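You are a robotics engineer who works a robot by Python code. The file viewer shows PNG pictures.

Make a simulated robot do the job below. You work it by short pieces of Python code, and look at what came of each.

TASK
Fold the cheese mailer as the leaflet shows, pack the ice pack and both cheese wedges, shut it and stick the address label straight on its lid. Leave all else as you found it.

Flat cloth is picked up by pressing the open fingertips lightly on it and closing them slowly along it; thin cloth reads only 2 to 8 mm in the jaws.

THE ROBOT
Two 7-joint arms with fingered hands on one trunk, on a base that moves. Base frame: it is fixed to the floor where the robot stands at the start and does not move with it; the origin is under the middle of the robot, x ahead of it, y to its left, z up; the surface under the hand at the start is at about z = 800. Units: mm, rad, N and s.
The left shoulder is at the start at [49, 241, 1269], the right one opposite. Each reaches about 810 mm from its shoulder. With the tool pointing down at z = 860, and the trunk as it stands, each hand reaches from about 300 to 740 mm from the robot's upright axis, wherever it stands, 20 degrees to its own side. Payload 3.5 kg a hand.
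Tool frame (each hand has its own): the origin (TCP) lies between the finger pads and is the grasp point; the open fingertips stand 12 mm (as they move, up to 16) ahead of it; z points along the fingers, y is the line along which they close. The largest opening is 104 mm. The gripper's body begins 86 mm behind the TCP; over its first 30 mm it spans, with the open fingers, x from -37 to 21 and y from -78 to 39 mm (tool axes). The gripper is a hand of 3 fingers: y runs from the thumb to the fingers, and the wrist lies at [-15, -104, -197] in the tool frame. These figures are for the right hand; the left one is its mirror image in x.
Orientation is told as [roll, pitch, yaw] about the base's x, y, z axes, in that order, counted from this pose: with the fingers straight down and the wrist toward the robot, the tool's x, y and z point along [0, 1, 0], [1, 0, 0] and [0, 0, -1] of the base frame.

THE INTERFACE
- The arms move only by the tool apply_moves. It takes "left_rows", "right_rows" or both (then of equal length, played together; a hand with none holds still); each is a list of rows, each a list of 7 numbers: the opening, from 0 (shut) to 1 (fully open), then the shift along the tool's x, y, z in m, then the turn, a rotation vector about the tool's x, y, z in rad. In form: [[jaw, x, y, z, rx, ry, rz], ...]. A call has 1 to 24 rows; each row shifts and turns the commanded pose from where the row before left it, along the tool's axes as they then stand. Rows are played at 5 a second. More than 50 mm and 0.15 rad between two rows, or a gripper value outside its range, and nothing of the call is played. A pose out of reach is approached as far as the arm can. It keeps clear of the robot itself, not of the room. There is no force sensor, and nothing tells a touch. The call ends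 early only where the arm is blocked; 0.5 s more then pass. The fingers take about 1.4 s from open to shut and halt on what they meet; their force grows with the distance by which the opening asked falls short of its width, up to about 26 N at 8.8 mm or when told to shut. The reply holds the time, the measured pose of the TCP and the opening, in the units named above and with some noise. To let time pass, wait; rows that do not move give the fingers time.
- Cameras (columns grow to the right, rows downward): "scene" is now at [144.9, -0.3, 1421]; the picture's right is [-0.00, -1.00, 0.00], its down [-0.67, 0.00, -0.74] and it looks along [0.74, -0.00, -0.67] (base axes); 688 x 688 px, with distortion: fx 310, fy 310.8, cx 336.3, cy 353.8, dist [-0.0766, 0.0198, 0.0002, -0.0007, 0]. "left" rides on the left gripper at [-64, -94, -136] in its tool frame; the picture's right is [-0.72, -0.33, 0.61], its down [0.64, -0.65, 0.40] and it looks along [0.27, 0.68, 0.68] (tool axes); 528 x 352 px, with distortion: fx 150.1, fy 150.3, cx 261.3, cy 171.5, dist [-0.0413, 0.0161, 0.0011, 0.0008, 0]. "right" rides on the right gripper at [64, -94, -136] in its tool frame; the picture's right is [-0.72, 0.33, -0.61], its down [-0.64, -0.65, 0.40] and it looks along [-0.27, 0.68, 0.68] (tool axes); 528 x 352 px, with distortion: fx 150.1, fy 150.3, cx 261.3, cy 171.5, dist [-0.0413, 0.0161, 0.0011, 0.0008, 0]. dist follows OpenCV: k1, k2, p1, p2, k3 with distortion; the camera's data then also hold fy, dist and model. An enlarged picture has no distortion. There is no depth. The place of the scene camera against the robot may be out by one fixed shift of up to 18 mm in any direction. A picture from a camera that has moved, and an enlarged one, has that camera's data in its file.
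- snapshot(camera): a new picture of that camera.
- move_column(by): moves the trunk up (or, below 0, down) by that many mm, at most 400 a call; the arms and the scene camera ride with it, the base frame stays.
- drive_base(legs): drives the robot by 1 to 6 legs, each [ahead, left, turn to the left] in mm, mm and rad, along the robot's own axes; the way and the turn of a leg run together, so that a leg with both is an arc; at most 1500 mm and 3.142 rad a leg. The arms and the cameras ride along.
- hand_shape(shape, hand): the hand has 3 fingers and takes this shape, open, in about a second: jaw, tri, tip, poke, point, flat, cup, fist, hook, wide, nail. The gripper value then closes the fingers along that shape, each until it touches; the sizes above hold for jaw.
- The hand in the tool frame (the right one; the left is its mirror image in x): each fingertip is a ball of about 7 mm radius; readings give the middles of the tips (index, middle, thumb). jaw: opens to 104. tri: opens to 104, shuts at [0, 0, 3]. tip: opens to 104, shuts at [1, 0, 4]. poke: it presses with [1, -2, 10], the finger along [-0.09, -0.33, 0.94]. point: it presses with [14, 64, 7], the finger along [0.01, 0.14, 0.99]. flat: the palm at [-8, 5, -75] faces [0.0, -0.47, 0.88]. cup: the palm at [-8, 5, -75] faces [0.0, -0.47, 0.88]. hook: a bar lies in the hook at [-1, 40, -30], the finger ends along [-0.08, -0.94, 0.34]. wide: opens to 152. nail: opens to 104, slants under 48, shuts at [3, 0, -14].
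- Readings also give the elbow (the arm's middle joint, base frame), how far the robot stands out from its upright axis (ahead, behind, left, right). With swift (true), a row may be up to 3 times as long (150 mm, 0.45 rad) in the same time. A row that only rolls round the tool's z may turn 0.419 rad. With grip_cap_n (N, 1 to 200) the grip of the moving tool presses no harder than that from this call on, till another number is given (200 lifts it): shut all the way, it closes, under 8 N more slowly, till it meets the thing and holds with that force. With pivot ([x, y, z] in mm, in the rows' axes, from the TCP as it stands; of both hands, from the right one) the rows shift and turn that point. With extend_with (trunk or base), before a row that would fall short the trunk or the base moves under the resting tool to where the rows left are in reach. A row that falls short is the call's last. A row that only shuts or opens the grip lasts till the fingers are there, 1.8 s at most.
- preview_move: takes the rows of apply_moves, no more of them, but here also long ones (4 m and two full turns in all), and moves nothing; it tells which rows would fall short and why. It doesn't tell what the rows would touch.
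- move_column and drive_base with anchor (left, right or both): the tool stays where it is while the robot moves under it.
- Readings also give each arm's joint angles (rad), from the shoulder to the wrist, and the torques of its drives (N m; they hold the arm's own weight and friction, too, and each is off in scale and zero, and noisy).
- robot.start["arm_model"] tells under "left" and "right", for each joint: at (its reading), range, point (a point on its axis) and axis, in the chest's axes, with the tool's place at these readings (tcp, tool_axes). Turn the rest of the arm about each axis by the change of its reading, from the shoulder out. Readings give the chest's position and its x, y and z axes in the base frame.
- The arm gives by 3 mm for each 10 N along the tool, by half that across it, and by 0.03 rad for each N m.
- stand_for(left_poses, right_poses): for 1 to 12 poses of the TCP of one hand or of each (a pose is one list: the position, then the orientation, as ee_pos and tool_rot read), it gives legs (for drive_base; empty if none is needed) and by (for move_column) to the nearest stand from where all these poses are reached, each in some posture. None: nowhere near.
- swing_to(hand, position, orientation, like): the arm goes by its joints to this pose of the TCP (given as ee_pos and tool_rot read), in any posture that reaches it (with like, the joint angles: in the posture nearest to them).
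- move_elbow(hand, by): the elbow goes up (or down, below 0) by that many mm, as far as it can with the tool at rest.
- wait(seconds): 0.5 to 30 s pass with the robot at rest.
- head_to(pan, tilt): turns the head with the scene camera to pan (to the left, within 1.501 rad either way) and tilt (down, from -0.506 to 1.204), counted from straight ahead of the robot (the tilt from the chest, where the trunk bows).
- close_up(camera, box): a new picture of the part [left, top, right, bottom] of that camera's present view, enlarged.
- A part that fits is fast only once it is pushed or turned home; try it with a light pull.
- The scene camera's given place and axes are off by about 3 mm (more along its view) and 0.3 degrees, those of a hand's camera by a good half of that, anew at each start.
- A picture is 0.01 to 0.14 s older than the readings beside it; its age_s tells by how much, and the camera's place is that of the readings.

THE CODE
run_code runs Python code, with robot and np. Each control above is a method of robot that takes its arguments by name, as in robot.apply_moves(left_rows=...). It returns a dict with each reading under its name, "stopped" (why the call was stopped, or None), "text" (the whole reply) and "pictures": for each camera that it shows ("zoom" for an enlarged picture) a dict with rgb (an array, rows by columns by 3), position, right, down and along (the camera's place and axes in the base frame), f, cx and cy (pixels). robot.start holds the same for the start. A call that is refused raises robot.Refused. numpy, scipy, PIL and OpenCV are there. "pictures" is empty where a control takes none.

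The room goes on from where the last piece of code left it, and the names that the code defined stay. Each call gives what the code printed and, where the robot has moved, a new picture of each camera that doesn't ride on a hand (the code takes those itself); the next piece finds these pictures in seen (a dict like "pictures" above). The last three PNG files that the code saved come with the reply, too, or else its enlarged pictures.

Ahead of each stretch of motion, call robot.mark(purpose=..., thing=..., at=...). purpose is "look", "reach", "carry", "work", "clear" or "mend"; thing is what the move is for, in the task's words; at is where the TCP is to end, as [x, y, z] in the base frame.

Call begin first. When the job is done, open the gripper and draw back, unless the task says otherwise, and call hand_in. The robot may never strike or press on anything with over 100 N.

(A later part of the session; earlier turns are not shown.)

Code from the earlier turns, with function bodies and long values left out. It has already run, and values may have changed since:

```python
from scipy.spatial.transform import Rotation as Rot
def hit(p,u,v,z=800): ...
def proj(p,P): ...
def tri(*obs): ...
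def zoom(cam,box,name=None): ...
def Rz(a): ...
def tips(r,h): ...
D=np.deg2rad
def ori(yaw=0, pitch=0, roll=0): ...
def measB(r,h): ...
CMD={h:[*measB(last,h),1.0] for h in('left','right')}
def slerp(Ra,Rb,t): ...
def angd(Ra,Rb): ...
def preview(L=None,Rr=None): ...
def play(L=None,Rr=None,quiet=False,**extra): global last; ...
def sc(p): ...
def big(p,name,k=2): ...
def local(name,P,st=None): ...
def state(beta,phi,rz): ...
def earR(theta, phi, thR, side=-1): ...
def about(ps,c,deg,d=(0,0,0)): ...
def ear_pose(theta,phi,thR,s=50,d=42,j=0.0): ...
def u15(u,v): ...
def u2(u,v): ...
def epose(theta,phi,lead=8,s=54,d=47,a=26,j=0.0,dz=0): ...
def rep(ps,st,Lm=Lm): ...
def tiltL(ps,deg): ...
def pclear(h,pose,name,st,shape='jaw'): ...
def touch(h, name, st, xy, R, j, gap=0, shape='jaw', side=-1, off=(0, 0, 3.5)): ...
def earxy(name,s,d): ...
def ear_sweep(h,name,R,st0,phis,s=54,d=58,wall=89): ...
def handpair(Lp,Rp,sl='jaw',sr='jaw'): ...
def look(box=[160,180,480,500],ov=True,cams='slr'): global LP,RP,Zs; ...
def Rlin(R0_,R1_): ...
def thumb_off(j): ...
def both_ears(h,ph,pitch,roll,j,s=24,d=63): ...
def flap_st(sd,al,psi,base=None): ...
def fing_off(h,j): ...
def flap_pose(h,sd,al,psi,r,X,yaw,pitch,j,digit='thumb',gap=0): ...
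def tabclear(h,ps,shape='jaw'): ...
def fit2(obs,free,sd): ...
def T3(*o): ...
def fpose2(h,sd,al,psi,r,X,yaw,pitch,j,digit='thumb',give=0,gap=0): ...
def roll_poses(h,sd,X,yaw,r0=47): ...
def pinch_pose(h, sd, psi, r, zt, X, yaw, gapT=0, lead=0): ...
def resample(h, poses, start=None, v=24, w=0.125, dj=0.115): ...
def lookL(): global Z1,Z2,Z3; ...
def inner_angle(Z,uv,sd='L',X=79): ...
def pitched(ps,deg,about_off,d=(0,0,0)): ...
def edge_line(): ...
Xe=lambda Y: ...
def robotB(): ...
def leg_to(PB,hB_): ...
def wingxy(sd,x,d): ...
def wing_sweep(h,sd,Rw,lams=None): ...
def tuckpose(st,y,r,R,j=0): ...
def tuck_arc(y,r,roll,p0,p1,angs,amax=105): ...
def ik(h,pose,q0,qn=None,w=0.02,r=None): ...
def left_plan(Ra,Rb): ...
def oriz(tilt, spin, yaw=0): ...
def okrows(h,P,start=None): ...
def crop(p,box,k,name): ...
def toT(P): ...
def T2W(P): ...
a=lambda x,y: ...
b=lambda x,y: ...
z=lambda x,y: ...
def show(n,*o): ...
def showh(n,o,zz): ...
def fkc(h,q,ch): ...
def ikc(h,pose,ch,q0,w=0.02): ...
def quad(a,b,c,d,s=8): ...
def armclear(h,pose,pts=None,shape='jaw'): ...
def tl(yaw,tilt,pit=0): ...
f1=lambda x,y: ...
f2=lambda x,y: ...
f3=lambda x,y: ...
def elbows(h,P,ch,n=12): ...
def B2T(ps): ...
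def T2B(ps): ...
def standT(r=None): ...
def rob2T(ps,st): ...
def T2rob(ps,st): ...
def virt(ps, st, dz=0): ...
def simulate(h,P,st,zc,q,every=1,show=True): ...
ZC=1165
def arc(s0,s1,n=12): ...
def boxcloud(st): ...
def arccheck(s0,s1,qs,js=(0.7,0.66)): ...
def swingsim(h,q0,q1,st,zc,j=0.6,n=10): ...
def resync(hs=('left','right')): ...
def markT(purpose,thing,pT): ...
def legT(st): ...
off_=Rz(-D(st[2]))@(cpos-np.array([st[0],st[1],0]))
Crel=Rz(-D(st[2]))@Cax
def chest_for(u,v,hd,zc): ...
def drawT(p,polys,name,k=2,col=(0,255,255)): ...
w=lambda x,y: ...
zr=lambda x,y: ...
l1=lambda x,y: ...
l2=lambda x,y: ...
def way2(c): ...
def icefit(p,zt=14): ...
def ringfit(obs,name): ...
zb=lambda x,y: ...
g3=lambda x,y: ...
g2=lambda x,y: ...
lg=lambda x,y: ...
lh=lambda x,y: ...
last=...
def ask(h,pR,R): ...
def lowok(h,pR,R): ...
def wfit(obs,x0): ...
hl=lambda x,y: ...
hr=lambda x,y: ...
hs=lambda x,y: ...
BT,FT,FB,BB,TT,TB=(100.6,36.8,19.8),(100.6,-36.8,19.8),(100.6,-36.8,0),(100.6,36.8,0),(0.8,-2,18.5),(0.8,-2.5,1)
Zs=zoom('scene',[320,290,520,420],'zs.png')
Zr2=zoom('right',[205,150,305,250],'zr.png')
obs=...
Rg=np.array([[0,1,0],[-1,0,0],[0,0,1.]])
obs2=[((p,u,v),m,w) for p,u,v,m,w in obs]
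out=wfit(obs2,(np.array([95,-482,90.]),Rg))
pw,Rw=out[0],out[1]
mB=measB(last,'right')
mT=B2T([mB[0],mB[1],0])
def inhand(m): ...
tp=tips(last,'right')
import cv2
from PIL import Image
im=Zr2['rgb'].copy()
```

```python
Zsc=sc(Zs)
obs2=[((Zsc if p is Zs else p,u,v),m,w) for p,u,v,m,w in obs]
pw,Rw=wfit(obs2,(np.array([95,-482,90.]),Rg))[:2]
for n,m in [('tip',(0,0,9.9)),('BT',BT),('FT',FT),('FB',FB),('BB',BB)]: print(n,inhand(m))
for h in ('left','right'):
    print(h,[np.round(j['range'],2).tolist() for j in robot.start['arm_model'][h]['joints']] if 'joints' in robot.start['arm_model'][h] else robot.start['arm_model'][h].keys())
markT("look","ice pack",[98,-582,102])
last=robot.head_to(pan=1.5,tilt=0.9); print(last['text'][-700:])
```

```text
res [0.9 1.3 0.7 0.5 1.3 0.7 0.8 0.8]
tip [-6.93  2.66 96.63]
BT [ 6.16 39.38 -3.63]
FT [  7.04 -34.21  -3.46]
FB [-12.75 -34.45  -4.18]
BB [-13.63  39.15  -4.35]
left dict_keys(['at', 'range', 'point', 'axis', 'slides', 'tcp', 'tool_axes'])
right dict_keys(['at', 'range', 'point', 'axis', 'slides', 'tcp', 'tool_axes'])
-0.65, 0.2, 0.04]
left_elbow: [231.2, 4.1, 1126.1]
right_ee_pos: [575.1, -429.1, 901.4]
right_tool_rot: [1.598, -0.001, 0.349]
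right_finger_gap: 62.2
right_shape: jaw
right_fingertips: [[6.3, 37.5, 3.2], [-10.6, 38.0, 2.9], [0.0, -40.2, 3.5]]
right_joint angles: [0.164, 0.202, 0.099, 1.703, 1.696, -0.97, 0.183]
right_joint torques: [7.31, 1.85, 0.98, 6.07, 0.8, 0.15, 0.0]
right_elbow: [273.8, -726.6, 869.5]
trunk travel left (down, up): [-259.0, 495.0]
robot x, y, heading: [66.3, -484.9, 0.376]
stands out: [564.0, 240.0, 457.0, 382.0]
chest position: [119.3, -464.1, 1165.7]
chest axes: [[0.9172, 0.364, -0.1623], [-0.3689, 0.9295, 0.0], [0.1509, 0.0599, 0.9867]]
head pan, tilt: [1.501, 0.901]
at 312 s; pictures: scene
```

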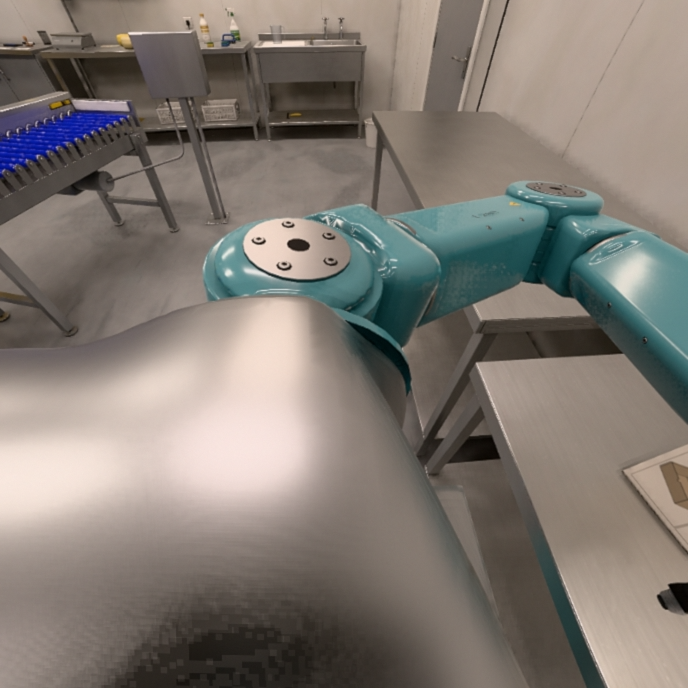

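```python
P=sc(seen['scene'])
for uv in [(70,333),(3,318),(175,230),(217,220),(117,224),(432,470),(422,462)]:
    print(uv,toT(hit(P,uv[0],uv[1],0)))
print('top', toT(hit(P,0,225,750)), toT(hit(P,135,150,750)))
for h in ('left','right'): print(h,np.round(robot.start['arm_model'][h]['range'],2).tolist())
print(standT())
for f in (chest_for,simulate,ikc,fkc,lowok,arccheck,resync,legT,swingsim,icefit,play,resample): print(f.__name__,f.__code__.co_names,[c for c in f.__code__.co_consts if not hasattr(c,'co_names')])
print(off_,Crel,ZC)
```

```text
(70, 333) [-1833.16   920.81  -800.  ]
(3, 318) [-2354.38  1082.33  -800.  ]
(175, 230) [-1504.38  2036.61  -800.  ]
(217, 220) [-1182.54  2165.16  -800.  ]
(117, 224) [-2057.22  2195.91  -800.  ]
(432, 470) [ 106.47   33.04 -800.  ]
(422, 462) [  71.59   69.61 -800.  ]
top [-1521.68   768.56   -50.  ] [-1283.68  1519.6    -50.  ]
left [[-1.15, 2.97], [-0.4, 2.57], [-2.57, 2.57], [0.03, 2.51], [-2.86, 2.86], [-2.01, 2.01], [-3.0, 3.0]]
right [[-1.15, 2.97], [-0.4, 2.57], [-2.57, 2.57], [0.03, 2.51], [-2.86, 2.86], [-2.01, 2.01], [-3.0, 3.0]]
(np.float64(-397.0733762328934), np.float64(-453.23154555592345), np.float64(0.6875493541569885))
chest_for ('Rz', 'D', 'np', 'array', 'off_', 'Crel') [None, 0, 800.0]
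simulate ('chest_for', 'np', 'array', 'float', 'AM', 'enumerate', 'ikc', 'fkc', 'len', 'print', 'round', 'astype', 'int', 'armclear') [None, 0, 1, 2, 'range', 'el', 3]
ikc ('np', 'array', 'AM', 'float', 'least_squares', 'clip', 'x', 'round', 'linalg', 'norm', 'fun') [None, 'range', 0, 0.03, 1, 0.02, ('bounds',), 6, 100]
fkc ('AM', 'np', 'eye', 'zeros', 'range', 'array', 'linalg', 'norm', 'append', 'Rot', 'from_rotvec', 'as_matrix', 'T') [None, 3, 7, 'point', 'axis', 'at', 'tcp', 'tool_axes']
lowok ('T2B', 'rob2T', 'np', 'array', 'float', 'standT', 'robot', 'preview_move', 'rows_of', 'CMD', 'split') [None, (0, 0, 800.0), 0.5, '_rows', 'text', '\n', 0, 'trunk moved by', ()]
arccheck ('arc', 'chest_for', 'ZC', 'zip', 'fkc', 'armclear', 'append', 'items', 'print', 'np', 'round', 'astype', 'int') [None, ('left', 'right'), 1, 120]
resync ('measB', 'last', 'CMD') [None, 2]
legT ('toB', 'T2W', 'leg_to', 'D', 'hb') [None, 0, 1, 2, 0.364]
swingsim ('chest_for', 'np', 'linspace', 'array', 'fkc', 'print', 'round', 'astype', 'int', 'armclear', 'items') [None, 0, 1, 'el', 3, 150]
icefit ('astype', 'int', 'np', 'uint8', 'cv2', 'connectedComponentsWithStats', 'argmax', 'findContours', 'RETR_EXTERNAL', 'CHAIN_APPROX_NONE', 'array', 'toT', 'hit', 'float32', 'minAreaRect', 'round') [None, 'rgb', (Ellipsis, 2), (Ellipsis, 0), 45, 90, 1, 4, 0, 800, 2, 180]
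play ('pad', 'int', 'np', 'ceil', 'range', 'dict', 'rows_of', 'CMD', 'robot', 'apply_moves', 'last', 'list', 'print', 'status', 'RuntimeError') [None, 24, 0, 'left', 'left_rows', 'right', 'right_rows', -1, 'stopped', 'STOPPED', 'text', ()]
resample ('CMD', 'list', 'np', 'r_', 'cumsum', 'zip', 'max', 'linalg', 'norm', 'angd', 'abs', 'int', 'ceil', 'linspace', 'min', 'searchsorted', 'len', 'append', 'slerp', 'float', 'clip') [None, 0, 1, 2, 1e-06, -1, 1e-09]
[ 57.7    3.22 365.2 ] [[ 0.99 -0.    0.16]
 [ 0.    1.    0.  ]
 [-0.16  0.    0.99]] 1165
at 312 s; pictures: none, as the robot has not moved
```

```python
Zl=sc(zoom('scene',[390,340,530,500],'zl.png'))
leg=[[(33,-42,-765),(33,-8,-765),(67,-8,-765),(67,-42,-765)],[(33,-42,-765),(33,-42,-40)],[(33,-8,-765),(33,-8,-40)],[(67,-42,-765),(67,-42,-40)],[(33,-42,-800),(33,-8,-800),(67,-8,-800),(67,-42,-800)],[(0,0,0),(300,0,0)],[(0,0,0),(0,-300,0)]]
drawT(Zl,leg,'zl2.png',1)
```

```text
at 312 s; pictures: zl.png, zl2.png
```

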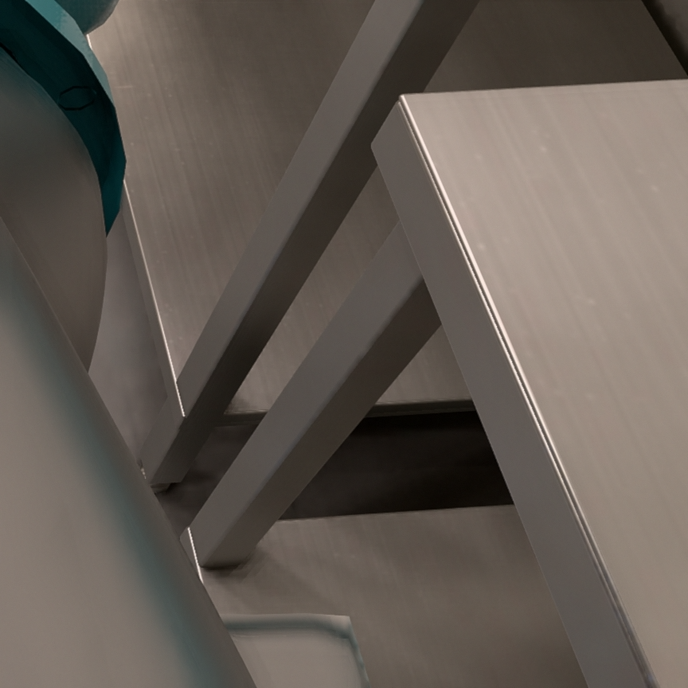

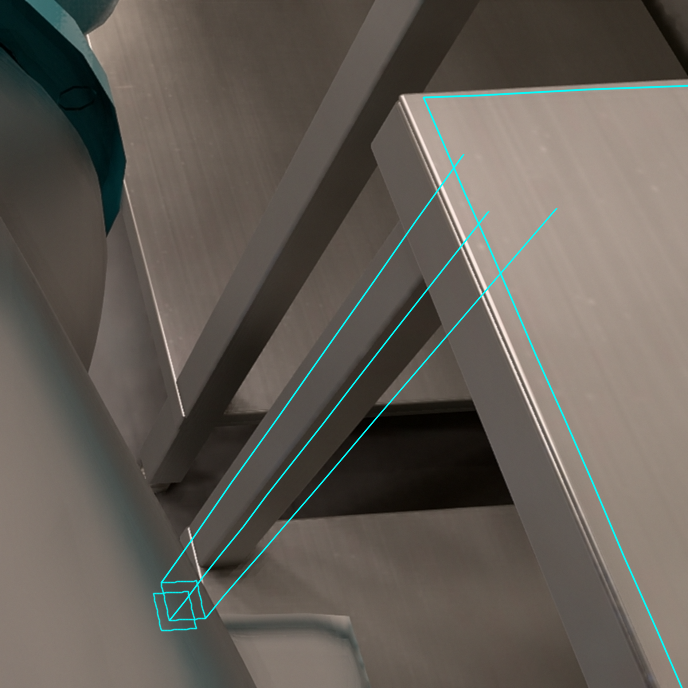

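```python
Zl2=sc(zoom('scene',[400,460,600,660],'zl.png'))
print(toT(hit(P,460,487,208)),toT(hit(P,485,590,208)))
Zleft=robot.snapshot(camera='left')['pictures']['left']; big(Zleft,'l.png',2)
```

```text
[ 122.02  -93.81 -592.  ] [ 114.3 -386.4 -592. ]
at 312 s; pictures: zl.png, l.png
```

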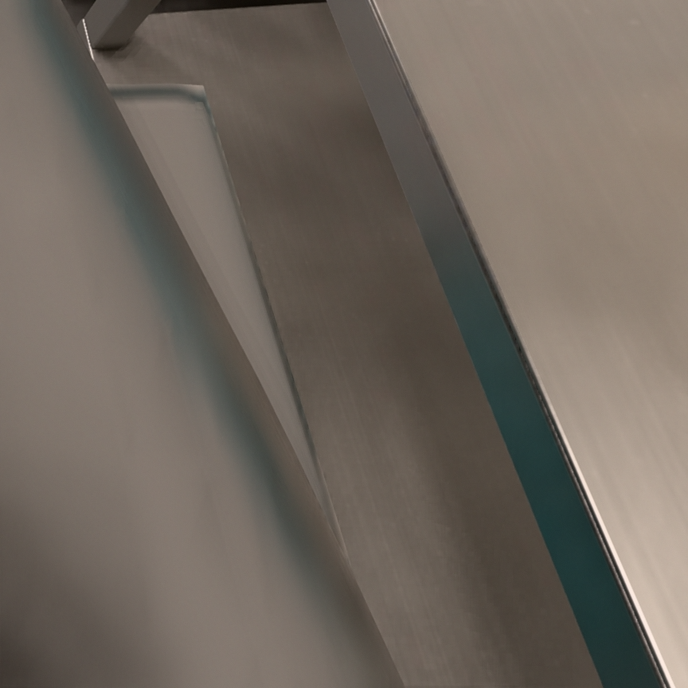

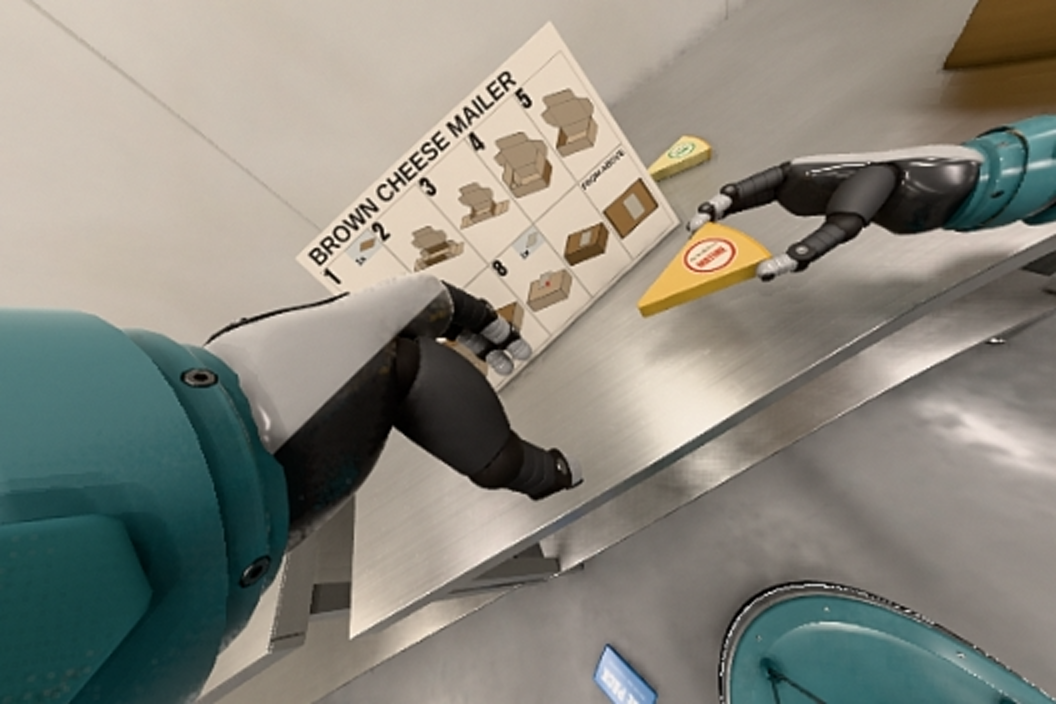

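```python
TIP=np.array([-6.9,2.7,96.6])
WR=np.array([-15,-104,-197.])
def pushR(yaw,lean=0,side=0):
    # yaw: direction of push in the frame (thumb side faces it); lean>0: wrist leans back from the push direction
    d=TIP-WR; d/=np.linalg.norm(d)
    a=np.degrees(np.arctan2(d[1],d[2]))
    R=Rz(D(yaw+180))@np.array([[0,1,0],[1,0,0],[0,0,-1.]])
    R=R@Rot.from_rotvec([D(a+lean),0,0]).as_matrix()@Rot.from_rotvec([0,D(side),0]).as_matrix()
    return R
R=pushR(0); print(R, R@(WR-TIP))
R=pushR(0,20); print(R@(WR-TIP))
for rel in (-49,-16,0,-70):
    for tipxy in [(237,-262),(257,-286)]:
        R=pushR(rel)
        res=[]
        for zt in (0,2,4,6,8,10):
            pR=np.array([tipxy[0],tipxy[1],zt])-R@TIP
            res.append((zt,lowok('right',pR,R)))
        print(rel,tipxy,res)
```

```text
dy; short by 461.0 mm and 1.641 rad; no clear posture reaches the last pose from here; with extend_with the robot looks for a place from which the rows are in reach)")), (10, (False, "right hand would fall short: row 1 (row 1: the arm would meet the robot's body; short by 460.0 mm and 1.641 rad; no clear posture reaches the last pose from here; with extend_with the robot looks for a place from which the rows are in reach)"))]
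-16 (257, -286) [(0, (False, "right hand would fall short: row 1 (row 1: the arm would meet the robot's body; short by 433.0 mm and 1.536 rad; no clear posture reaches the last pose from here; with extend_with the robot looks for a place from which the rows are in reach)")), (2, (False, "right hand would fall short: row 1 (row 1: the arm would meet the robot's body; short by 431.0 mm and 1.536 rad; no clear posture reaches the last pose from here; with extend_with the robot looks for a place from which the rows are in reach)")), (4, (False, "right hand would fall short: row 1 (row 1: the arm would meet the robot's body; short by 430.0 mm and 1.536 rad; no clear posture reaches the last pose from here; with extend_with the robot looks for a place from which the rows are in reach)")), (6, (False, "right hand would fall short: row 1 (row 1: the arm would meet the robot's body; short by 429.0 mm and 1.536 rad; no clear posture reaches the last pose from here; with extend_with the robot looks for a place from which the rows are in reach)")), (8, (False, "right hand would fall short: row 1 (row 1: the arm would meet the robot's body; short by 428.0 mm and 1.536 rad; no clear posture reaches the last pose from here; with extend_with the robot looks for a place from which the rows are in reach)")), (10, (False, "right hand would fall short: row 1 (row 1: the arm would meet the robot's body; short by 429.0 mm and 1.536 rad; no clear posture reaches the last pose from here; with extend_with the robot looks for a place from which the rows are in reach)"))]
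0 (237, -262) [(0, (False, 'right hand would fall short: row 1 (row 1: the arm is stretched; short by 359.0 mm and 1.187 rad; no clear posture reaches the last pose from here; with extend_with the robot looks for a place from which the rows are in reach)')), (2, (False, "right hand would fall short: row 1 (row 1: the arm would meet the robot's body; short by 400.0 mm and 1.326 rad; no clear posture reaches the last pose from here; with extend_with the robot looks for a place from which the rows are in reach)")), (4, (False, "right hand would fall short: row 1 (row 1: the arm would meet the robot's body; short by 399.0 mm and 1.326 rad; no clear posture reaches the last pose from here; with extend_with the robot looks for a place from which the rows are in reach)")), (6, (False, "right hand would fall short: row 1 (row 1: the arm would meet the robot's body; short by 400.0 mm and 1.326 rad; no clear posture reaches the last pose from here; with extend_with the robot looks for a place from which the rows are in reach)")), (8, (False, "right hand would fall short: row 1 (row 1: the arm would meet the robot's body; short by 399.0 mm and 1.326 rad; no clear posture reaches the last pose from here; with extend_with the robot looks for a place from which the rows are in reach)")), (10, (False, "right hand would fall short: row 1 (row 1: the arm would meet the robot's body; short by 397.0 mm and 1.326 rad; no clear posture reaches the last pose from here; with extend_with the robot looks for a place from which the rows are in reach)"))]
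0 (257, -286) [(0, (False, 'right hand would fall short: row 1 (row 1: the arm is stretched; short by 361.0 mm and 1.204 rad; no clear posture reaches the last pose from here; with extend_with the robot looks for a place from which the rows are in reach)')), (2, (False, 'right hand would fall short: row 1 (row 1: the arm is stretched; short by 358.0 mm and 1.187 rad; no clear posture reaches the last pose from here; with extend_with the robot looks for a place from which the rows are in reach)')), (4, (False, 'right hand would fall short: row 1 (row 1: the arm is stretched; short by 355.0 mm and 1.187 rad; no clear posture reaches the last pose from here; with extend_with the robot looks for a place from which the rows are in reach)')), (6, (False, 'right hand would fall short: row 1 (row 1: the arm is stretched; short by 352.0 mm and 1.169 rad; no clear posture reaches the last pose from here; with extend_with the robot looks for a place from which the rows are in reach)')), (8, (False, 'right hand would fall short: row 1 (row 1: the arm is stretched; short by 350.0 mm and 1.169 rad; no clear posture reaches the last pose from here; with extend_with the robot looks for a place from which the rows are in reach)')), (10, (False, 'right hand would fall short: row 1 (row 1: the arm is stretched; short by 346.0 mm and 1.152 rad; no clear posture reaches the last pose from here; with extend_with the robot looks for a place from which the rows are in reach)'))]
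-70 (237, -262) [(0, (False, 'right hand would fall short: row 1 (row 1: the arm is stretched; short by 605.0 mm and 1.798 rad; no clear posture reaches the last pose from here; with extend_with the robot looks for a place from which the rows are in reach)')), (2, (False, 'right hand would fall short: row 1 (row 1: the arm is stretched; short by 603.0 mm and 1.798 rad; no clear posture reaches the last pose from here; with extend_with the robot looks for a place from which the rows are in reach)')), (4, (False, 'right hand would fall short: row 1 (row 1: the arm is stretched; short by 601.0 mm and 1.798 rad; no clear posture reaches the last pose from here; with extend_with the robot looks for a place from which the rows are in reach)')), (6, (False, 'right hand would fall short: row 1 (row 1: the arm is stretched; short by 599.0 mm and 1.798 rad; no clear posture reaches the last pose from here; with extend_with the robot looks for a place from which the rows are in reach)')), (8, (False, 'right hand would fall short: row 1 (row 1: the arm is stretched; short by 596.0 mm and 1.798 rad; no clear posture reaches the last pose from here; with extend_with the robot looks for a place from which the rows are in reach)')), (10, (False, 'right hand would fall short: row 1 (row 1: the arm is stretched; short by 594.0 mm and 1.78 rad; no clear posture reaches the last pose from here; with extend_with the robot looks for a place from which the rows are in reach)'))]
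-70 (257, -286) [(0, (False, 'right hand would fall short: row 1 (row 1: the arm is stretched; short by 613.0 mm and 1.833 rad; no clear posture reaches the last pose from here; with extend_with the robot looks for a place from which the rows are in reach)')), (2, (False, 'right hand would fall short: row 1 (row 1: the arm is stretched; short by 610.0 mm and 1.833 rad; no clear posture reaches the last pose from here; with extend_with the robot looks for a place from which the rows are in reach)')), (4, (False, 'right hand would fall short: row 1 (row 1: the arm is stretched; short by 608.0 mm and 1.833 rad; no clear posture reaches the last pose from here; with extend_with the robot looks for a place from which the rows are in reach)')), (6, (False, 'right hand would fall short: row 1 (row 1: the arm is stretched; short by 605.0 mm and 1.815 rad; no clear posture reaches the last pose from here; with extend_with the robot looks for a place from which the rows are in reach)')), (8, (False, 'right hand would fall short: row 1 (row 1: the arm is stretched; short by 603.0 mm and 1.815 rad; no clear posture reaches the last pose from here; with extend_with the robot looks for a place from which the rows are in reach)')), (10, (False, 'right hand would fall short: row 1 (row 1: the arm is stretched; short by 600.0 mm and 1.815 rad; no clear posture reaches the last pose from here; with extend_with the robot looks for a place from which the rows are in reach)'))]
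at 312 s; pictures: scene
```

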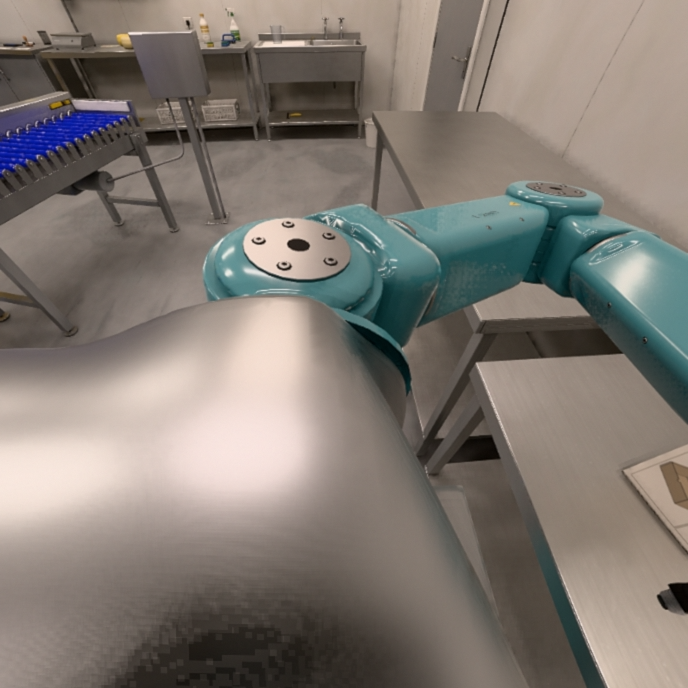

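```python
def minz(rel,tipxy,lo=-4,hi=60):
    R=pushR(rel)
    f=lambda zt: lowok('right',np.array([tipxy[0],tipxy[1],zt])-R@TIP,R)
    if not f(hi)[0]: return None
    while hi-lo>1.5:
        m=(lo+hi)/2
        if f(m)[0]: hi=m
        else: lo=m
    return hi
for rel in (-49,-16,131):
    for tipxy in [(217,-240),(237,-262),(257,-286)]:
        print(rel,tipxy,minz(rel,tipxy))
print(pushR(0), pushR(0)@(WR-TIP))
```

```text
-49 (217, -240) None
-49 (237, -262) 13.0
-49 (257, -286) 16.0
-16 (217, -240) None
-16 (237, -262) 12.0
-16 (257, -286) 16.0
131 (217, -240) 10.0
131 (237, -262) 12.0
131 (257, -286) 16.0
[[-0.   -0.94  0.34]
 [-1.    0.   -0.  ]
 [ 0.   -0.34 -0.94]] [  0.     8.1  312.39]
at 312 s; pictures: scene
```

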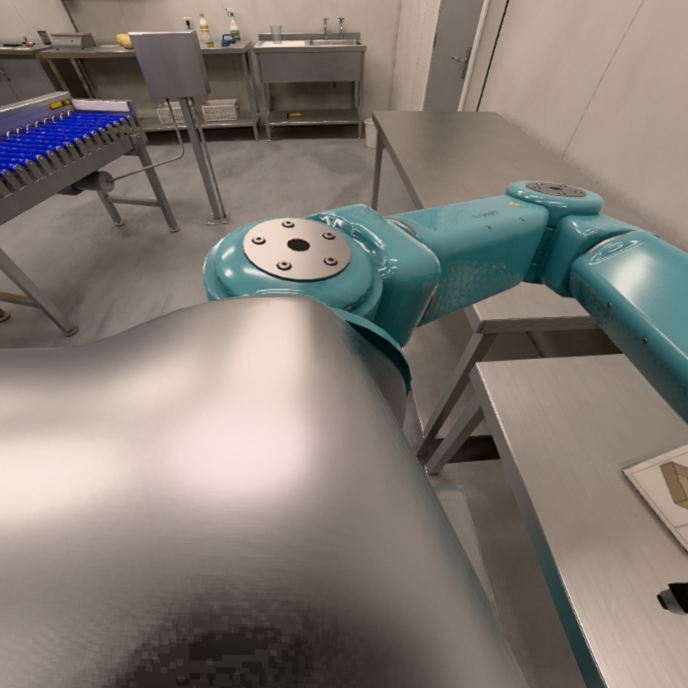

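```python
R=pushR(131); print(lowok('right',np.array([217,-240,12])-R@TIP,R)[1][-260:])
for y in (-200,-240,-280):
    print(y,[(x,minz(131,(x,y),lo=-4,hi=28)) for x in (100,140,180,220,260)])
am=robot.start['arm_model']['right']
print(np.round(am['point'],1), np.round(am['axis'],3), am['at'], am['tcp'], am['slides'])
```

```text
right hand would fall short: row 1 (row 1: the arm is stretched; short by 362.0 mm and 0.698 rad; the last pose is in reach with the trunk moved by -250.0 mm; with extend_with the robot looks for a place from which the rows are in reach)
-200 [(100, None), (140, None), (180, 11.0), (220, 11.0), (260, 15.0)]
-240 [(100, None), (140, 11.0), (180, 10.0), (220, 10.0), (260, 14.0)]
-280 [(100, 18.0), (140, 13.0), (180, 11.0), (220, 12.0), (260, 16.0)]
[[  20.  -173.5    0. ]
 [  20.  -240.5    0. ]
 [  69.4 -271.1  -69.4]
 [ 207.7 -328.5 -221. ]
 [ 260.9 -275.2 -165.4]
 [ 317.8 -163.5  -23.6]
 [ 354.4 -163.5  -64.7]] [[ 0.   -1.    0.  ]
 [-0.81  0.   -0.58]
 [ 0.55 -0.34 -0.77]
 [ 0.25 -0.81  0.53]
 [ 0.3   0.59  0.75]
 [ 0.47 -0.78  0.42]
 [ 0.66  0.   -0.75]] [0.61889, 0.34453, -0.54035, 2.22634, 0.25203, -1.93924, 0.68382] [437.9, -148.4, -211.7] [False, False, False, False, False, False, False]
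at 312 s; pictures: scene
```

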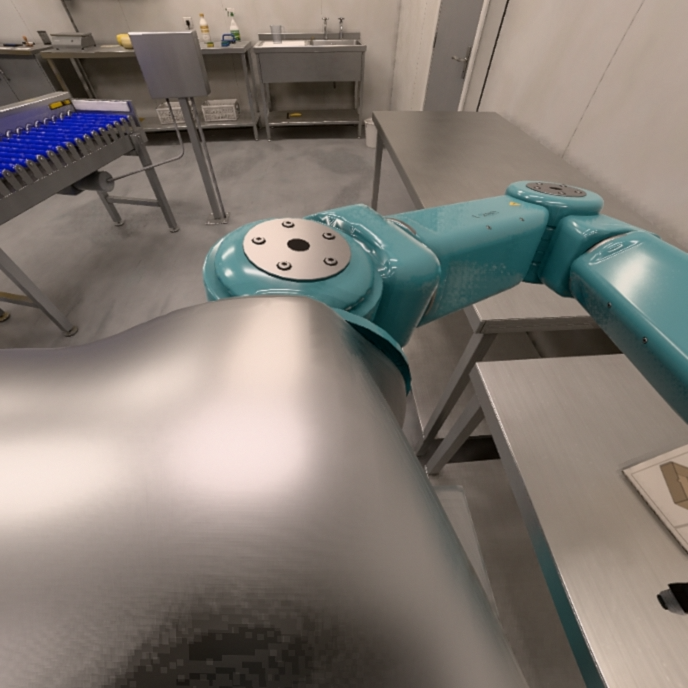

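```python
S0=standT(); S1=(-661,-27,49)
qL=np.array(last['left_joint angles']); qR=np.array(last['right_joint angles'])
print(legT(S1)); arccheck(S0,S1,(qL,qR),(0.66,0.55))
for s in arc(S0,S1,6): print(np.round(s,0), round(np.hypot(s[0]+221,s[1]+16)-240-80))
cR=T2rob(B2T(CMD['right']),S0); cL=T2rob(B2T(CMD['left']),S0); print(cR,cL)
```

```text
[-62.250590567393324, 512.7295768770308, 0.8432113334772213]
[-397 -453    1] [{}, {'tab': ('fore', 31)}]
[-404 -411    5] [{}, {'leaf': ('middle', 110), 'tab': ('fore', 31)}]
[-414 -369    9] [{}, {'leaf': ('middle', 99), 'tab': ('fore', 30)}]
[-427 -328   13] [{}, {'leaf': ('middle', 92), 'tab': ('fore', 30)}]
[-443 -288   17] [{}, {'leaf': ('middle', 91), 'tab': ('fore', 30)}]
[-462 -249   21] [{}, {'leaf': ('middle', 96), 'tab': ('fore', 30)}]
[-483 -212   25] [{}, {'leaf': ('palm', 119), 'tab': ('fore', 31)}]
[-507 -176   29] [{}, {'tab': ('fore', 31)}]
[-534 -142   33] [{}, {'tab': ('fore', 33)}]
[-562 -110   37] [{}, {}]
[-593  -80   41] [{}, {}]
[-626  -52   45] [{}, {}]
[-661  -27   49] [{}, {}]
[-397. -453.    1.] 151
[-414. -369.    9.] 83
[-443. -288.   17.] 31
[-483. -212.   25.] 7
[-534. -142.   33.] 17
[-593.  -80.   41.] 58
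[-661.  -27.   49.] 120
[array([ 493.49, -134.7 ,  101.9 ]), array([[-0.  ,  1.  ,  0.03],
       [-0.03, -0.03,  1.  ],
       [ 1.  ,  0.  ,  0.03]]), 0.55] [array([417.92,  68.22, 190.  ]), array([[ 0.01,  1.  , -0.  ],
       [ 0.98, -0.01, -0.17],
       [-0.17, -0.  , -0.98]]), 0.66]
at 312 s; pictures: none, as the robot has not moved
```

```python
def leg2(s0,s1):
    th=D(s1[2]-s0[2]); d=(Rz(-D(s0[2]))@np.array([s1[0]-s0[0],s1[1]-s0[1],0]))[:2]
    if abs(th)<1e-6: return [float(d[0]),float(d[1]),0.0]
    V=np.array([[np.sin(th),-(1-np.cos(th))],[1-np.cos(th),np.sin(th)]])/th
    r=np.linalg.solve(V,d); return [float(r[0]),float(r[1]),float(th)]
print(leg2(S0,S1))
SA=(-570,-330,20)
print([round(np.hypot(s[0]+221,s[1]+16)-240-80) for s in list(arc(S0,SA,5))+list(arc(SA,S1,5))])
arccheck(S0,SA,(qL,qR),(0.66,0.55))
markT("mend","ice pack",[-230,160,102])
last=robot.drive_base(legs=[leg2(S0,SA),leg2(SA,S1)]); resync()
print(last['stopped'],standT(),last['right_finger_gap'],last['right_fingertips'])
last=robot.head_to(pan=-0.75,tilt=1.1)
```

```text
[-62.25059056739326, 512.7295768770314, 0.8432113334772215]
[151, 138, 130, 130, 136, 149, 149, 114, 92, 85, 95, 120]
[-397 -453    1] [{}, {'tab': ('fore', 31)}]
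[-410 -441    2] [{}, {'tab': ('fore', 31)}]
[-423 -429    4] [{}, {'tab': ('fore', 31)}]
[-436 -417    6] [{}, {'tab': ('fore', 33)}]
[-450 -406    7] [{}, {'tab': ('fore', 33)}]
[-464 -395    9] [{}, {'tab': ('fore', 33)}]
[-478 -384   10] [{}, {'tab': ('fore', 33)}]
[-493 -374   12] [{}, {'tab': ('fore', 33)}]
[-508 -365   14] [{}, {'tab': ('flange', 51)}]
[-523 -355   15] [{}, {'tab': ('palm', 59)}]
[-538 -346   17] [{}, {'tab': ('palm', 61)}]
[-554 -338   18] [{}, {'tab': ('palm', 63)}]
[-570 -330   20] [{}, {'tab': ('palm', 64)}]
None (np.float64(-663.8294478805142), np.float64(-24.256012175370984), np.float64(49.33166616076389)) 62.3 [[6.3, 37.5, 3.2], [-11.2, 37.8, 3.8], [0.0, -40.2, 3.5]]
at 318 s; pictures: scene
```

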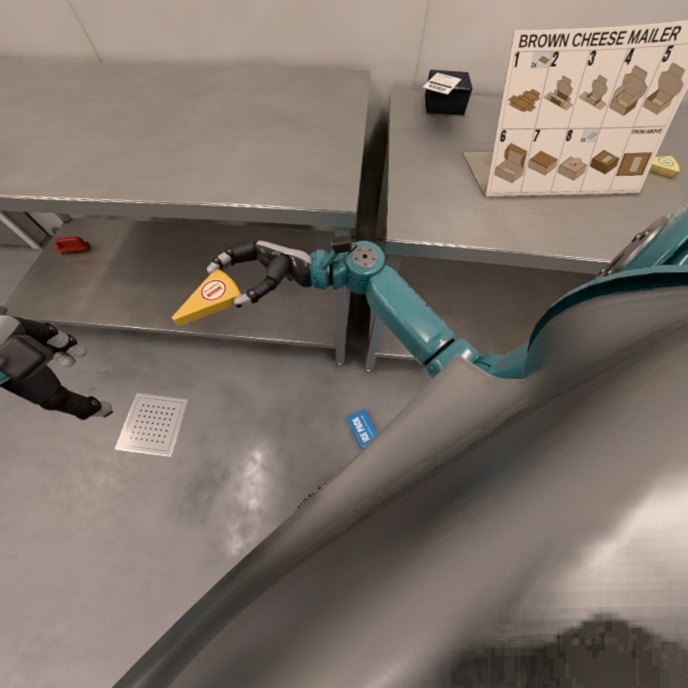

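```python
Zf=sc(zoom('scene',[300,325,430,455],'zf.png'))
S1=standT()
drawT(Zf,leg[:5],'zf2.png',1)
```

```text
at 318 s; pictures: zf.png, zf2.png
```

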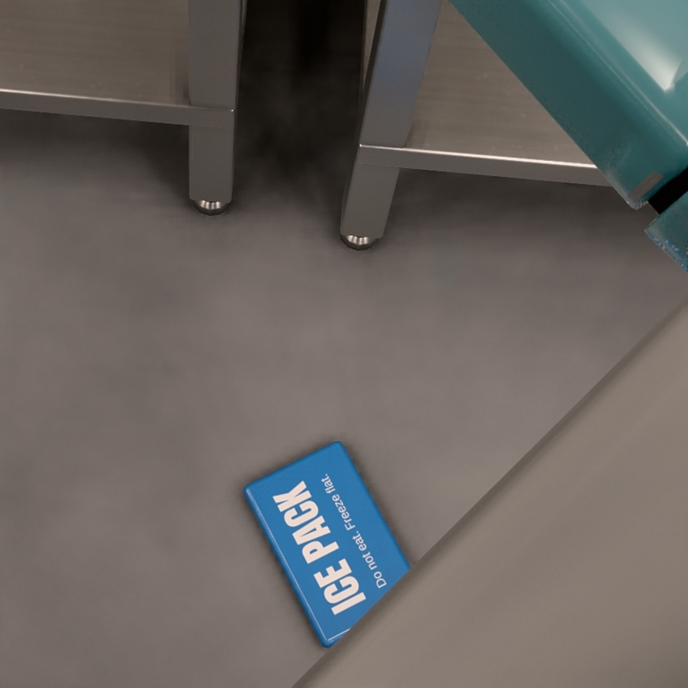

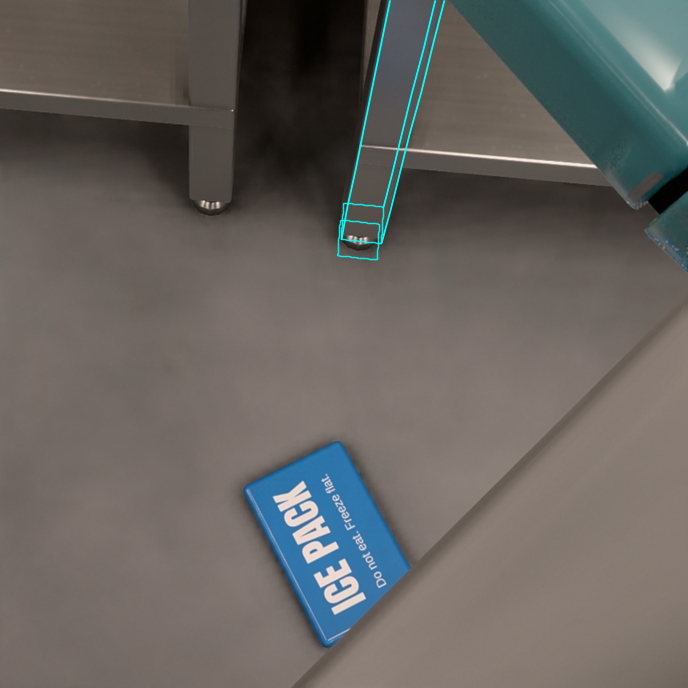

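```python
print('foot front',toT(hit(Zf,358,250,0)),'pack corners',[toT(hit(Zf,u,v,10))[:2] for u,v in [(241,487),(339,438),(326,650)]])
def wristpath(h,a,b,n=12,bow=np.zeros(3)):
    W_=WR*np.array([1 if h=='right' else -1,1,1])
    wa=a[0]+a[1]@W_; wb=b[0]+b[1]@W_; out=[]
    for t in np.linspace(0,1,n+1)[1:]:
        R=slerp(a[1],b[1],t); w_=wa+(wb-wa)*t+bow*4*t*(1-t)
        out.append([w_-R@W_,R,a[2]+(b[2]-a[2])*t])
    return out
cR=B2T(CMD['right']); cL=B2T(CMD['left'])
def tipT(u,v,zf,yaw,lean=0,side=0,j=0.55):
    R=pushR(yaw,lean,side); return [np.array([u,v,zf-800.])-R@TIP,R,j]
tR=tipT(-322,-42,330,15)
print('robot frame',T2rob(tR,S1)[0], angd(cR[1],tR[1]))
tL=rob2T([np.array([300,330,540-800.]),ori(45,0,0),0.45],S1)
PR=wristpath('right',cR,tR,12,np.array([30,-20,0.])); PL=wristpath('left',cL,tL,12)
qL=np.array(last['left_joint angles']); qR=np.array(last['right_joint angles'])
simulate('right',PR,S1,1165,qR,every=2); simulate('left',PL,S1,1165,qL,every=2)
Rb=resample('right',[T2B(x) for x in PR],v=40,w=0.13); Lb=resample('left',[T2B(x) for x in PL],v=26)
print(len(Rb),len(Lb)); print(preview(Lb,Rb)[:500])
```

```text
foot front [  39.92  -25.4  -800.  ] pack corners [array([-180.64,   55.19]), array([-131.83,  -19.91]), array([-299.32,  -21.42])]
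robot frame [ 180.02 -259.87 -378.29] 2.9919555675437928
0 [-281  230   79] [ 0.11  0.22  0.11  1.68  1.8  -1.15 -0.09] 0.0 el [-370 -155   67] {'leaf': ('fore', 397), 'disp': ('fore', 672), 'box': ('fore', 862), 'tab': ('itip', 999)}
2 [-355  156   12] [ 0.03  0.28  0.05  1.61  1.84 -1.46 -0.59] 0.0 el [-373 -183   71] {'leaf': ('fore', 390), 'disp': ('fore', 681), 'box': ('fore', 838), 'tab': ('itip', 999)}
4 [-402   75  -76] [-0.02  0.36 -0.08  1.52  1.7  -1.63 -1.1 ] 0.0 el [-367 -207   78] {'leaf': ('fore', 397), 'disp': ('fore', 700), 'box': ('fore', 814), 'tab': ('itip', 999)}
6 [-417    3 -176] [-0.04  0.43 -0.25  1.42  1.45 -1.6  -1.6 ] 0.0 el [-358 -220   85] {'leaf': ('fore', 416), 'disp': ('fore', 729), 'box': ('fore', 799), 'tab': ('itip', 999)}
8 [-401  -46 -271] [-0.02  0.45 -0.43  1.29  1.15 -1.39 -1.99] 0.0 el [-355 -218   85] {'leaf': ('fore', 445), 'disp': ('fore', 768), 'box': ('fore', 799), 'tab': ('itip', 999)}
10 [-368  -62 -349] [ 0.02  0.41 -0.6   1.11  0.84 -1.06 -2.24] 0.0 el [-362 -201   78] {'leaf': ('fore', 477), 'disp': ('fore', 813), 'box': ('fore', 817), 'tab': ('itip', 999)}
11 [-350  -57 -378] [ 0.05  0.36 -0.67  1.    0.67 -0.88 -2.3 ] 0.0 el [-369 -187   73] {'leaf': ('fore', 494), 'disp': ('fore', 834), 'box': ('fore', 833), 'tab': ('itip', 999)}
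0 [-465  344  150] [ 1.49  0.67 -1.42  2.45  0.78 -1.7   1.76] 0.0 el [-762  487  305] {'leaf': ('cam', 855), 'disp': ('itip', 1087), 'box': ('cam', 1328), 'tab': ('itip', 999)}
2 [-508  363   74] [ 1.32  0.79 -1.58  2.47  0.51 -1.67  1.86] 0.0 el [-806  479  268] {'leaf': ('cam', 860), 'disp': ('cam', 1110), 'box': ('cam', 1341), 'tab': ('itip', 999)}
4 [-553  379   -1] [ 1.16  0.88 -1.71  2.41  0.26 -1.6   1.96] 0.0 el [-845  465  241] {'leaf': ('cam', 873), 'disp': ('cam', 1132), 'box': ('cam', 1361), 'tab': ('itip', 999)}
6 [-599  394  -76] [ 1.    0.92 -1.8   2.25  0.08 -1.51  2.1 ] 0.0 el [-871  449  221] {'leaf': ('cam', 895), 'disp': ('cam', 1161), 'box': ('cam', 1385), 'tab': ('itip', 999)}
8 [-646  406 -150] [ 0.86  0.91 -1.84  2.04 -0.03 -1.42  2.27] 0.0 el [-882  432  199] {'leaf': ('cam', 926), 'disp': ('cam', 1196), 'box': ('upper', 1412), 'tab': ('itip', 999)}
10 [-695  415 -224] [ 0.73  0.85 -1.85  1.76 -0.08 -1.31  2.44] 0.0 el [-882  412  172] {'leaf': ('cam', 964), 'disp': ('cam', 1237), 'box': ('upper', 1412), 'tab': ('itip', 999)}
11 [-719  419 -260] [ 0.67  0.8  -1.85  1.59 -0.09 -1.24  2.52] 0.0 el [-878  399  156] {'leaf': ('cam', 985), 'disp': ('cam', 1260), 'box': ('upper', 1412), 'tab': ('itip', 999)}
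24 21
24 rows: every row is in reach
left fingertips at the last pose, as now bent (base frame): [[-557.0, 256.0, 537.0], [-573.0, 249.0, 537.0], [-528.0, 178.0, 538.0]]
right fingertips at the last pose, as now bent (base frame): [[-55.0, -123.0, 406.0], [-65.0, -108.0, 406.0], [1.0, -75.0, 433.0]]
every row is in reach
left fingertips at the last pose, as now bent (base frame): [[-557.0, 256.0, 537.0], [-573.0, 249.0, 537.0], [-528.0, 178.0, 538.0]]
right fingertips at the last pose, as now bent (base frame): [[-55.0, -123.0, 406.0], [-65.0, -108.0, 406.0], [1.0, -75.0, 433.0]]
at 318 s; pictures: scene
```

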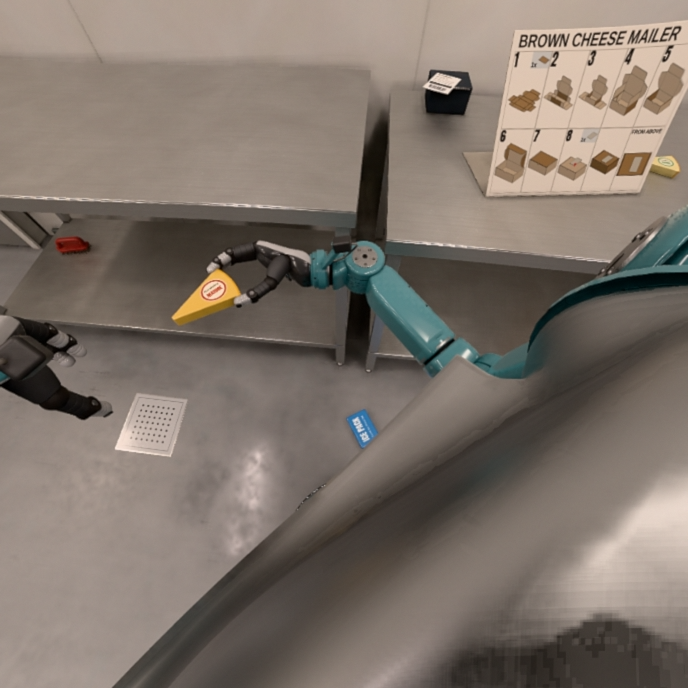

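```python
ch0=chest_for(*S1,1165); print(ch0)
def chest_low(st,x=197,z=906,pitch=0.52):
    Rh=Rz(D(st[2])); return (np.array([st[0],st[1],-800.])+Rh@np.array([x,0,z]), Rh@Rot.from_rotvec([0,pitch,0]).as_matrix())
chl=chest_low(S1); print(chl)
o=fkc('right',qR,ch0); print(type(o), o.keys() if isinstance(o,dict) else [np.shape(x) for x in o])
for tip,yaw in [((-318,-30,6),15),((-260,-15,8),0)]:
    ps=tipT(*tip,yaw)
    for seed in ([0.5,0.1,0,0.3,2.3,-0.3,0],[0.5,0.1,0,0.3,-2.3,-0.3,0],[0.5,0.1,0,0.3,0.9,0.3,0],[0.5,0.1,0,0.3,-0.9,0.3,0],[0.5,0.2,-0.7,0.3,0.5,-0.5,-2.5],[0.5,0.2,1.0,0.3,1.5,-0.5,0],[0.5,0.2,-1.0,0.3,-1.5,-0.5,0]):
        print(tip,np.round(seed,1),ikc('right',ps,chl,np.array(seed,float)))
```

```text
(array([-626.46,   20.03,  365.  ]), array([[ 0.64, -0.76,  0.11],
       [ 0.75,  0.65,  0.12],
       [-0.16,  0.  ,  0.99]]))
(array([-535.68,  125.68,  106.  ]), array([[ 0.57, -0.76,  0.32],
       [ 0.66,  0.65,  0.38],
       [-0.5 ,  0.  ,  0.87]]))
<class 'tuple'> [(3,), (3, 3), (7, 3)]
(-318, -30, 6) [ 0.5  0.1  0.   0.3  2.3 -0.3  0. ] (array([ 0.53,  0.01,  0.96,  0.05,  2.84,  0.36, -0.07]), 3.5)
(-318, -30, 6) [ 0.5  0.1  0.   0.3 -2.3 -0.3  0. ] (array([ 0.32,  0.08, -0.18,  0.46, -2.63,  0.52,  0.31]), 0.1)
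(-318, -30, 6) [0.5 0.1 0.  0.3 0.9 0.3 0. ] (array([ 0.54,  0.01,  1.42,  0.05,  2.41,  0.36, -0.1 ]), 3.5)
(-318, -30, 6) [ 0.5  0.1  0.   0.3 -0.9  0.3  0. ] (array([ 0.52,  0.05, -0.83,  0.05, -1.74,  0.34,  0.04]), 3.5)
(-318, -30, 6) [ 0.5  0.2 -0.7  0.3  0.5 -0.5 -2.5] (array([ 0.36,  0.16, -0.61,  0.46,  0.77, -0.46, -2.66]), 0.0)
(-318, -30, 6) [ 0.5  0.2  1.   0.3  1.5 -0.5  0. ] (array([ 0.54,  0.01,  1.67,  0.05,  2.18,  0.35, -0.11]), 3.5)
(-318, -30, 6) [ 0.5  0.2 -1.   0.3 -1.5 -0.5  0. ] (array([ 0.48,  0.25, -1.31,  0.46, -1.89,  0.32,  0.7 ]), 0.2)
(-260, -15, 8) [ 0.5  0.1  0.   0.3  2.3 -0.3  0. ] (array([0.62, 0.07, 1.13, 0.05, 2.84, 0.47, 0.03]), 0.1)
(-260, -15, 8) [ 0.5  0.1  0.   0.3 -2.3 -0.3  0. ] (array([ 0.47,  0.12, -0.12,  0.34, -2.43,  0.56,  0.32]), 0.1)
(-260, -15, 8) [0.5 0.1 0.  0.3 0.9 0.3 0. ] (array([0.63, 0.07, 1.51, 0.05, 2.48, 0.46, 0.01]), 0.1)
(-260, -15, 8) [ 0.5  0.1  0.   0.3 -0.9  0.3  0. ] (array([ 0.61,  0.11, -0.74,  0.05, -1.64,  0.44,  0.11]), 0.1)
(-260, -15, 8) [ 0.5  0.2 -0.7  0.3  0.5 -0.5 -2.5] (array([ 0.47,  0.16, -0.41,  0.35,  0.94, -0.52, -2.75]), 0.1)
(-260, -15, 8) [ 0.5  0.2  1.   0.3  1.5 -0.5  0. ] (array([ 0.63,  0.07,  1.75,  0.05,  2.25,  0.46, -0.01]), 0.1)
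(-260, -15, 8) [ 0.5  0.2 -1.   0.3 -1.5 -0.5  0. ] (array([ 0.56,  0.25, -1.18,  0.34, -1.53,  0.4 ,  0.47]), 0.1)
at 318 s; pictures: none, as the robot has not moved
```

```python
ss=lambda x: float(np.clip(x,0,1)**2*(3-2*np.clip(x,0,1)))
Rd0=pushR(S1[2]+180); dy=(15-(S1[2]+180))%360; print(dy)
wa=cR[0]+cR[1]@WR; wb=tR[0]+tR[1]@WR; PR=[]
for t in np.linspace(0,1,17)[1:]:
    R=Rz(D(dy*np.clip((t-0.2)/0.8,0,1)))@slerp(cR[1],Rd0,min(1,t/0.6))
    w_=wa+(wb-wa)*t+np.array([55,0,0.])*4*t*(1-t)
    PR.append([w_-R@WR,R,0.55])
for x in PR[::2]:
    xr=T2rob(x,S1); print(np.round(xr[0]+[0,0,800]),np.round(xr[0]+xr[1]@TIP+[0,0,800]))
simulate('right',PR,S1,1165,qR,every=3,show=True)
tL=rob2T([np.array([380,300,540-800.]),ori(20,0,0),0.45],S1); PL=wristpath('left',cL,tL,12)
simulate('left',PL,S1,1165,qL,every=4)
Rb=resample('right',[T2B(x) for x in PR],v=42,w=0.135); Lb=resample('left',[T2B(x) for x in PL],v=22)
print(len(Rb),len(Lb)); print(preview(Lb[:24],Rb[:24])[:80])
```

```text
145.6683338392361
[ 485. -138.  851.] [487. -44. 830.]
[ 462. -156.  751.] [456. -73. 702.]
[ 374. -177.  660.] [ 339. -124.  587.]
[ 313. -233.  584.] [ 274. -223.  496.]
[ 305. -288.  529.] [ 290. -313.  437.]
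[ 283. -290.  496.] [ 290. -321.  404.]
[ 242. -279.  466.] [ 260. -305.  375.]
[ 201. -267.  437.] [ 227. -284.  345.]
0 [-243  254   51] [ 0.14  0.25  0.07  1.66  1.62 -0.98  0.13] 0.0 el [-356 -154   70] {'leaf': ('fore', 397), 'disp': ('flange', 667), 'box': ('fore', 857), 'tab': ('itip', 999)}
3 [-268  189  -96] [ 0.12  0.4  -0.1   1.53  1.37 -1.04 -0.08] 0.0 el [-333 -184   82] {'leaf': ('fore', 384), 'disp': ('fore', 666), 'box': ('fore', 819), 'tab': ('itip', 999)}
6 [-283   62 -216] [ 0.13  0.55 -0.37  1.41  1.13 -1.11 -0.61] 0.0 el [-306 -204   98] {'leaf': ('fore', 387), 'disp': ('fore', 683), 'box': ('fore', 790), 'tab': ('itip', 999)}
9 [-243   14 -289] [ 0.15  0.59 -0.6   1.3   0.89 -0.86 -1.18] 0.0 el [-300 -206  102] {'leaf': ('fore', 404), 'disp': ('fore', 719), 'box': ('fore', 785), 'tab': ('itip', 999)}
12 [-294  -22 -334] [ 0.16  0.56 -0.81  1.18  0.93 -0.82 -1.71] 0.0 el [-310 -199   95] {'leaf': ('fore', 433), 'disp': ('fore', 768), 'box': ('fore', 796), 'tab': ('itip', 999)}
15 [-350  -57 -378] [ 0.18  0.46 -1.03  1.    0.85 -0.76 -2.14] 0.0 el [-332 -180   81] {'leaf': ('fore', 463), 'disp': ('fore', 803), 'box': ('fore', 822), 'tab': ('itip', 999)}
0 [-461  346  150] [ 1.49  0.68 -1.41  2.43  0.78 -1.66  1.72] 0.0 el [-764  487  306] {'leaf': ('cam', 855), 'disp': ('itip', 1082), 'box': ('cam', 1330), 'tab': ('itip', 999)}
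4 [-526  389    0] [ 1.19  0.89 -1.69  2.33  0.29 -1.43  1.77] 0.0 el [-844  468  248] {'leaf': ('cam', 873), 'disp': ('cam', 1129), 'box': ('cam', 1365), 'tab': ('itip', 999)}
8 [-593  431 -149] [ 0.93  0.9  -1.8   1.93 -0.03 -1.15  1.97] 0.0 el [-870  441  206] {'leaf': ('cam', 920), 'disp': ('cam', 1185), 'box': ('upper', 1412), 'tab': ('itip', 999)}
11 [-644  460 -260] [ 0.76  0.76 -1.81  1.46 -0.18 -0.93  2.18] 0.0 el [-857  411  162] {'leaf': ('cam', 972), 'disp': ('cam', 1241), 'box': ('upper', 1412), 'tab': ('itip', 999)}
27 23
24 rows: every row is in reach
left fingertips at the last pose, as now bent (base frame): [[-485.0, 322.0, 537.0], [-502.0, 322.0, 537.0], [-490.0, 239.0, 538.0]]
right fingertips at the last pose, as now bent (base frame): [[-35.0, -77.0, 435.0], [-39.0, -59.0, 435.0], [35.0, -55.0, 463.0]]
every row is in reach
left fingertips at the last pose, as now bent (base frame)
at 318 s; pictures: scene
```

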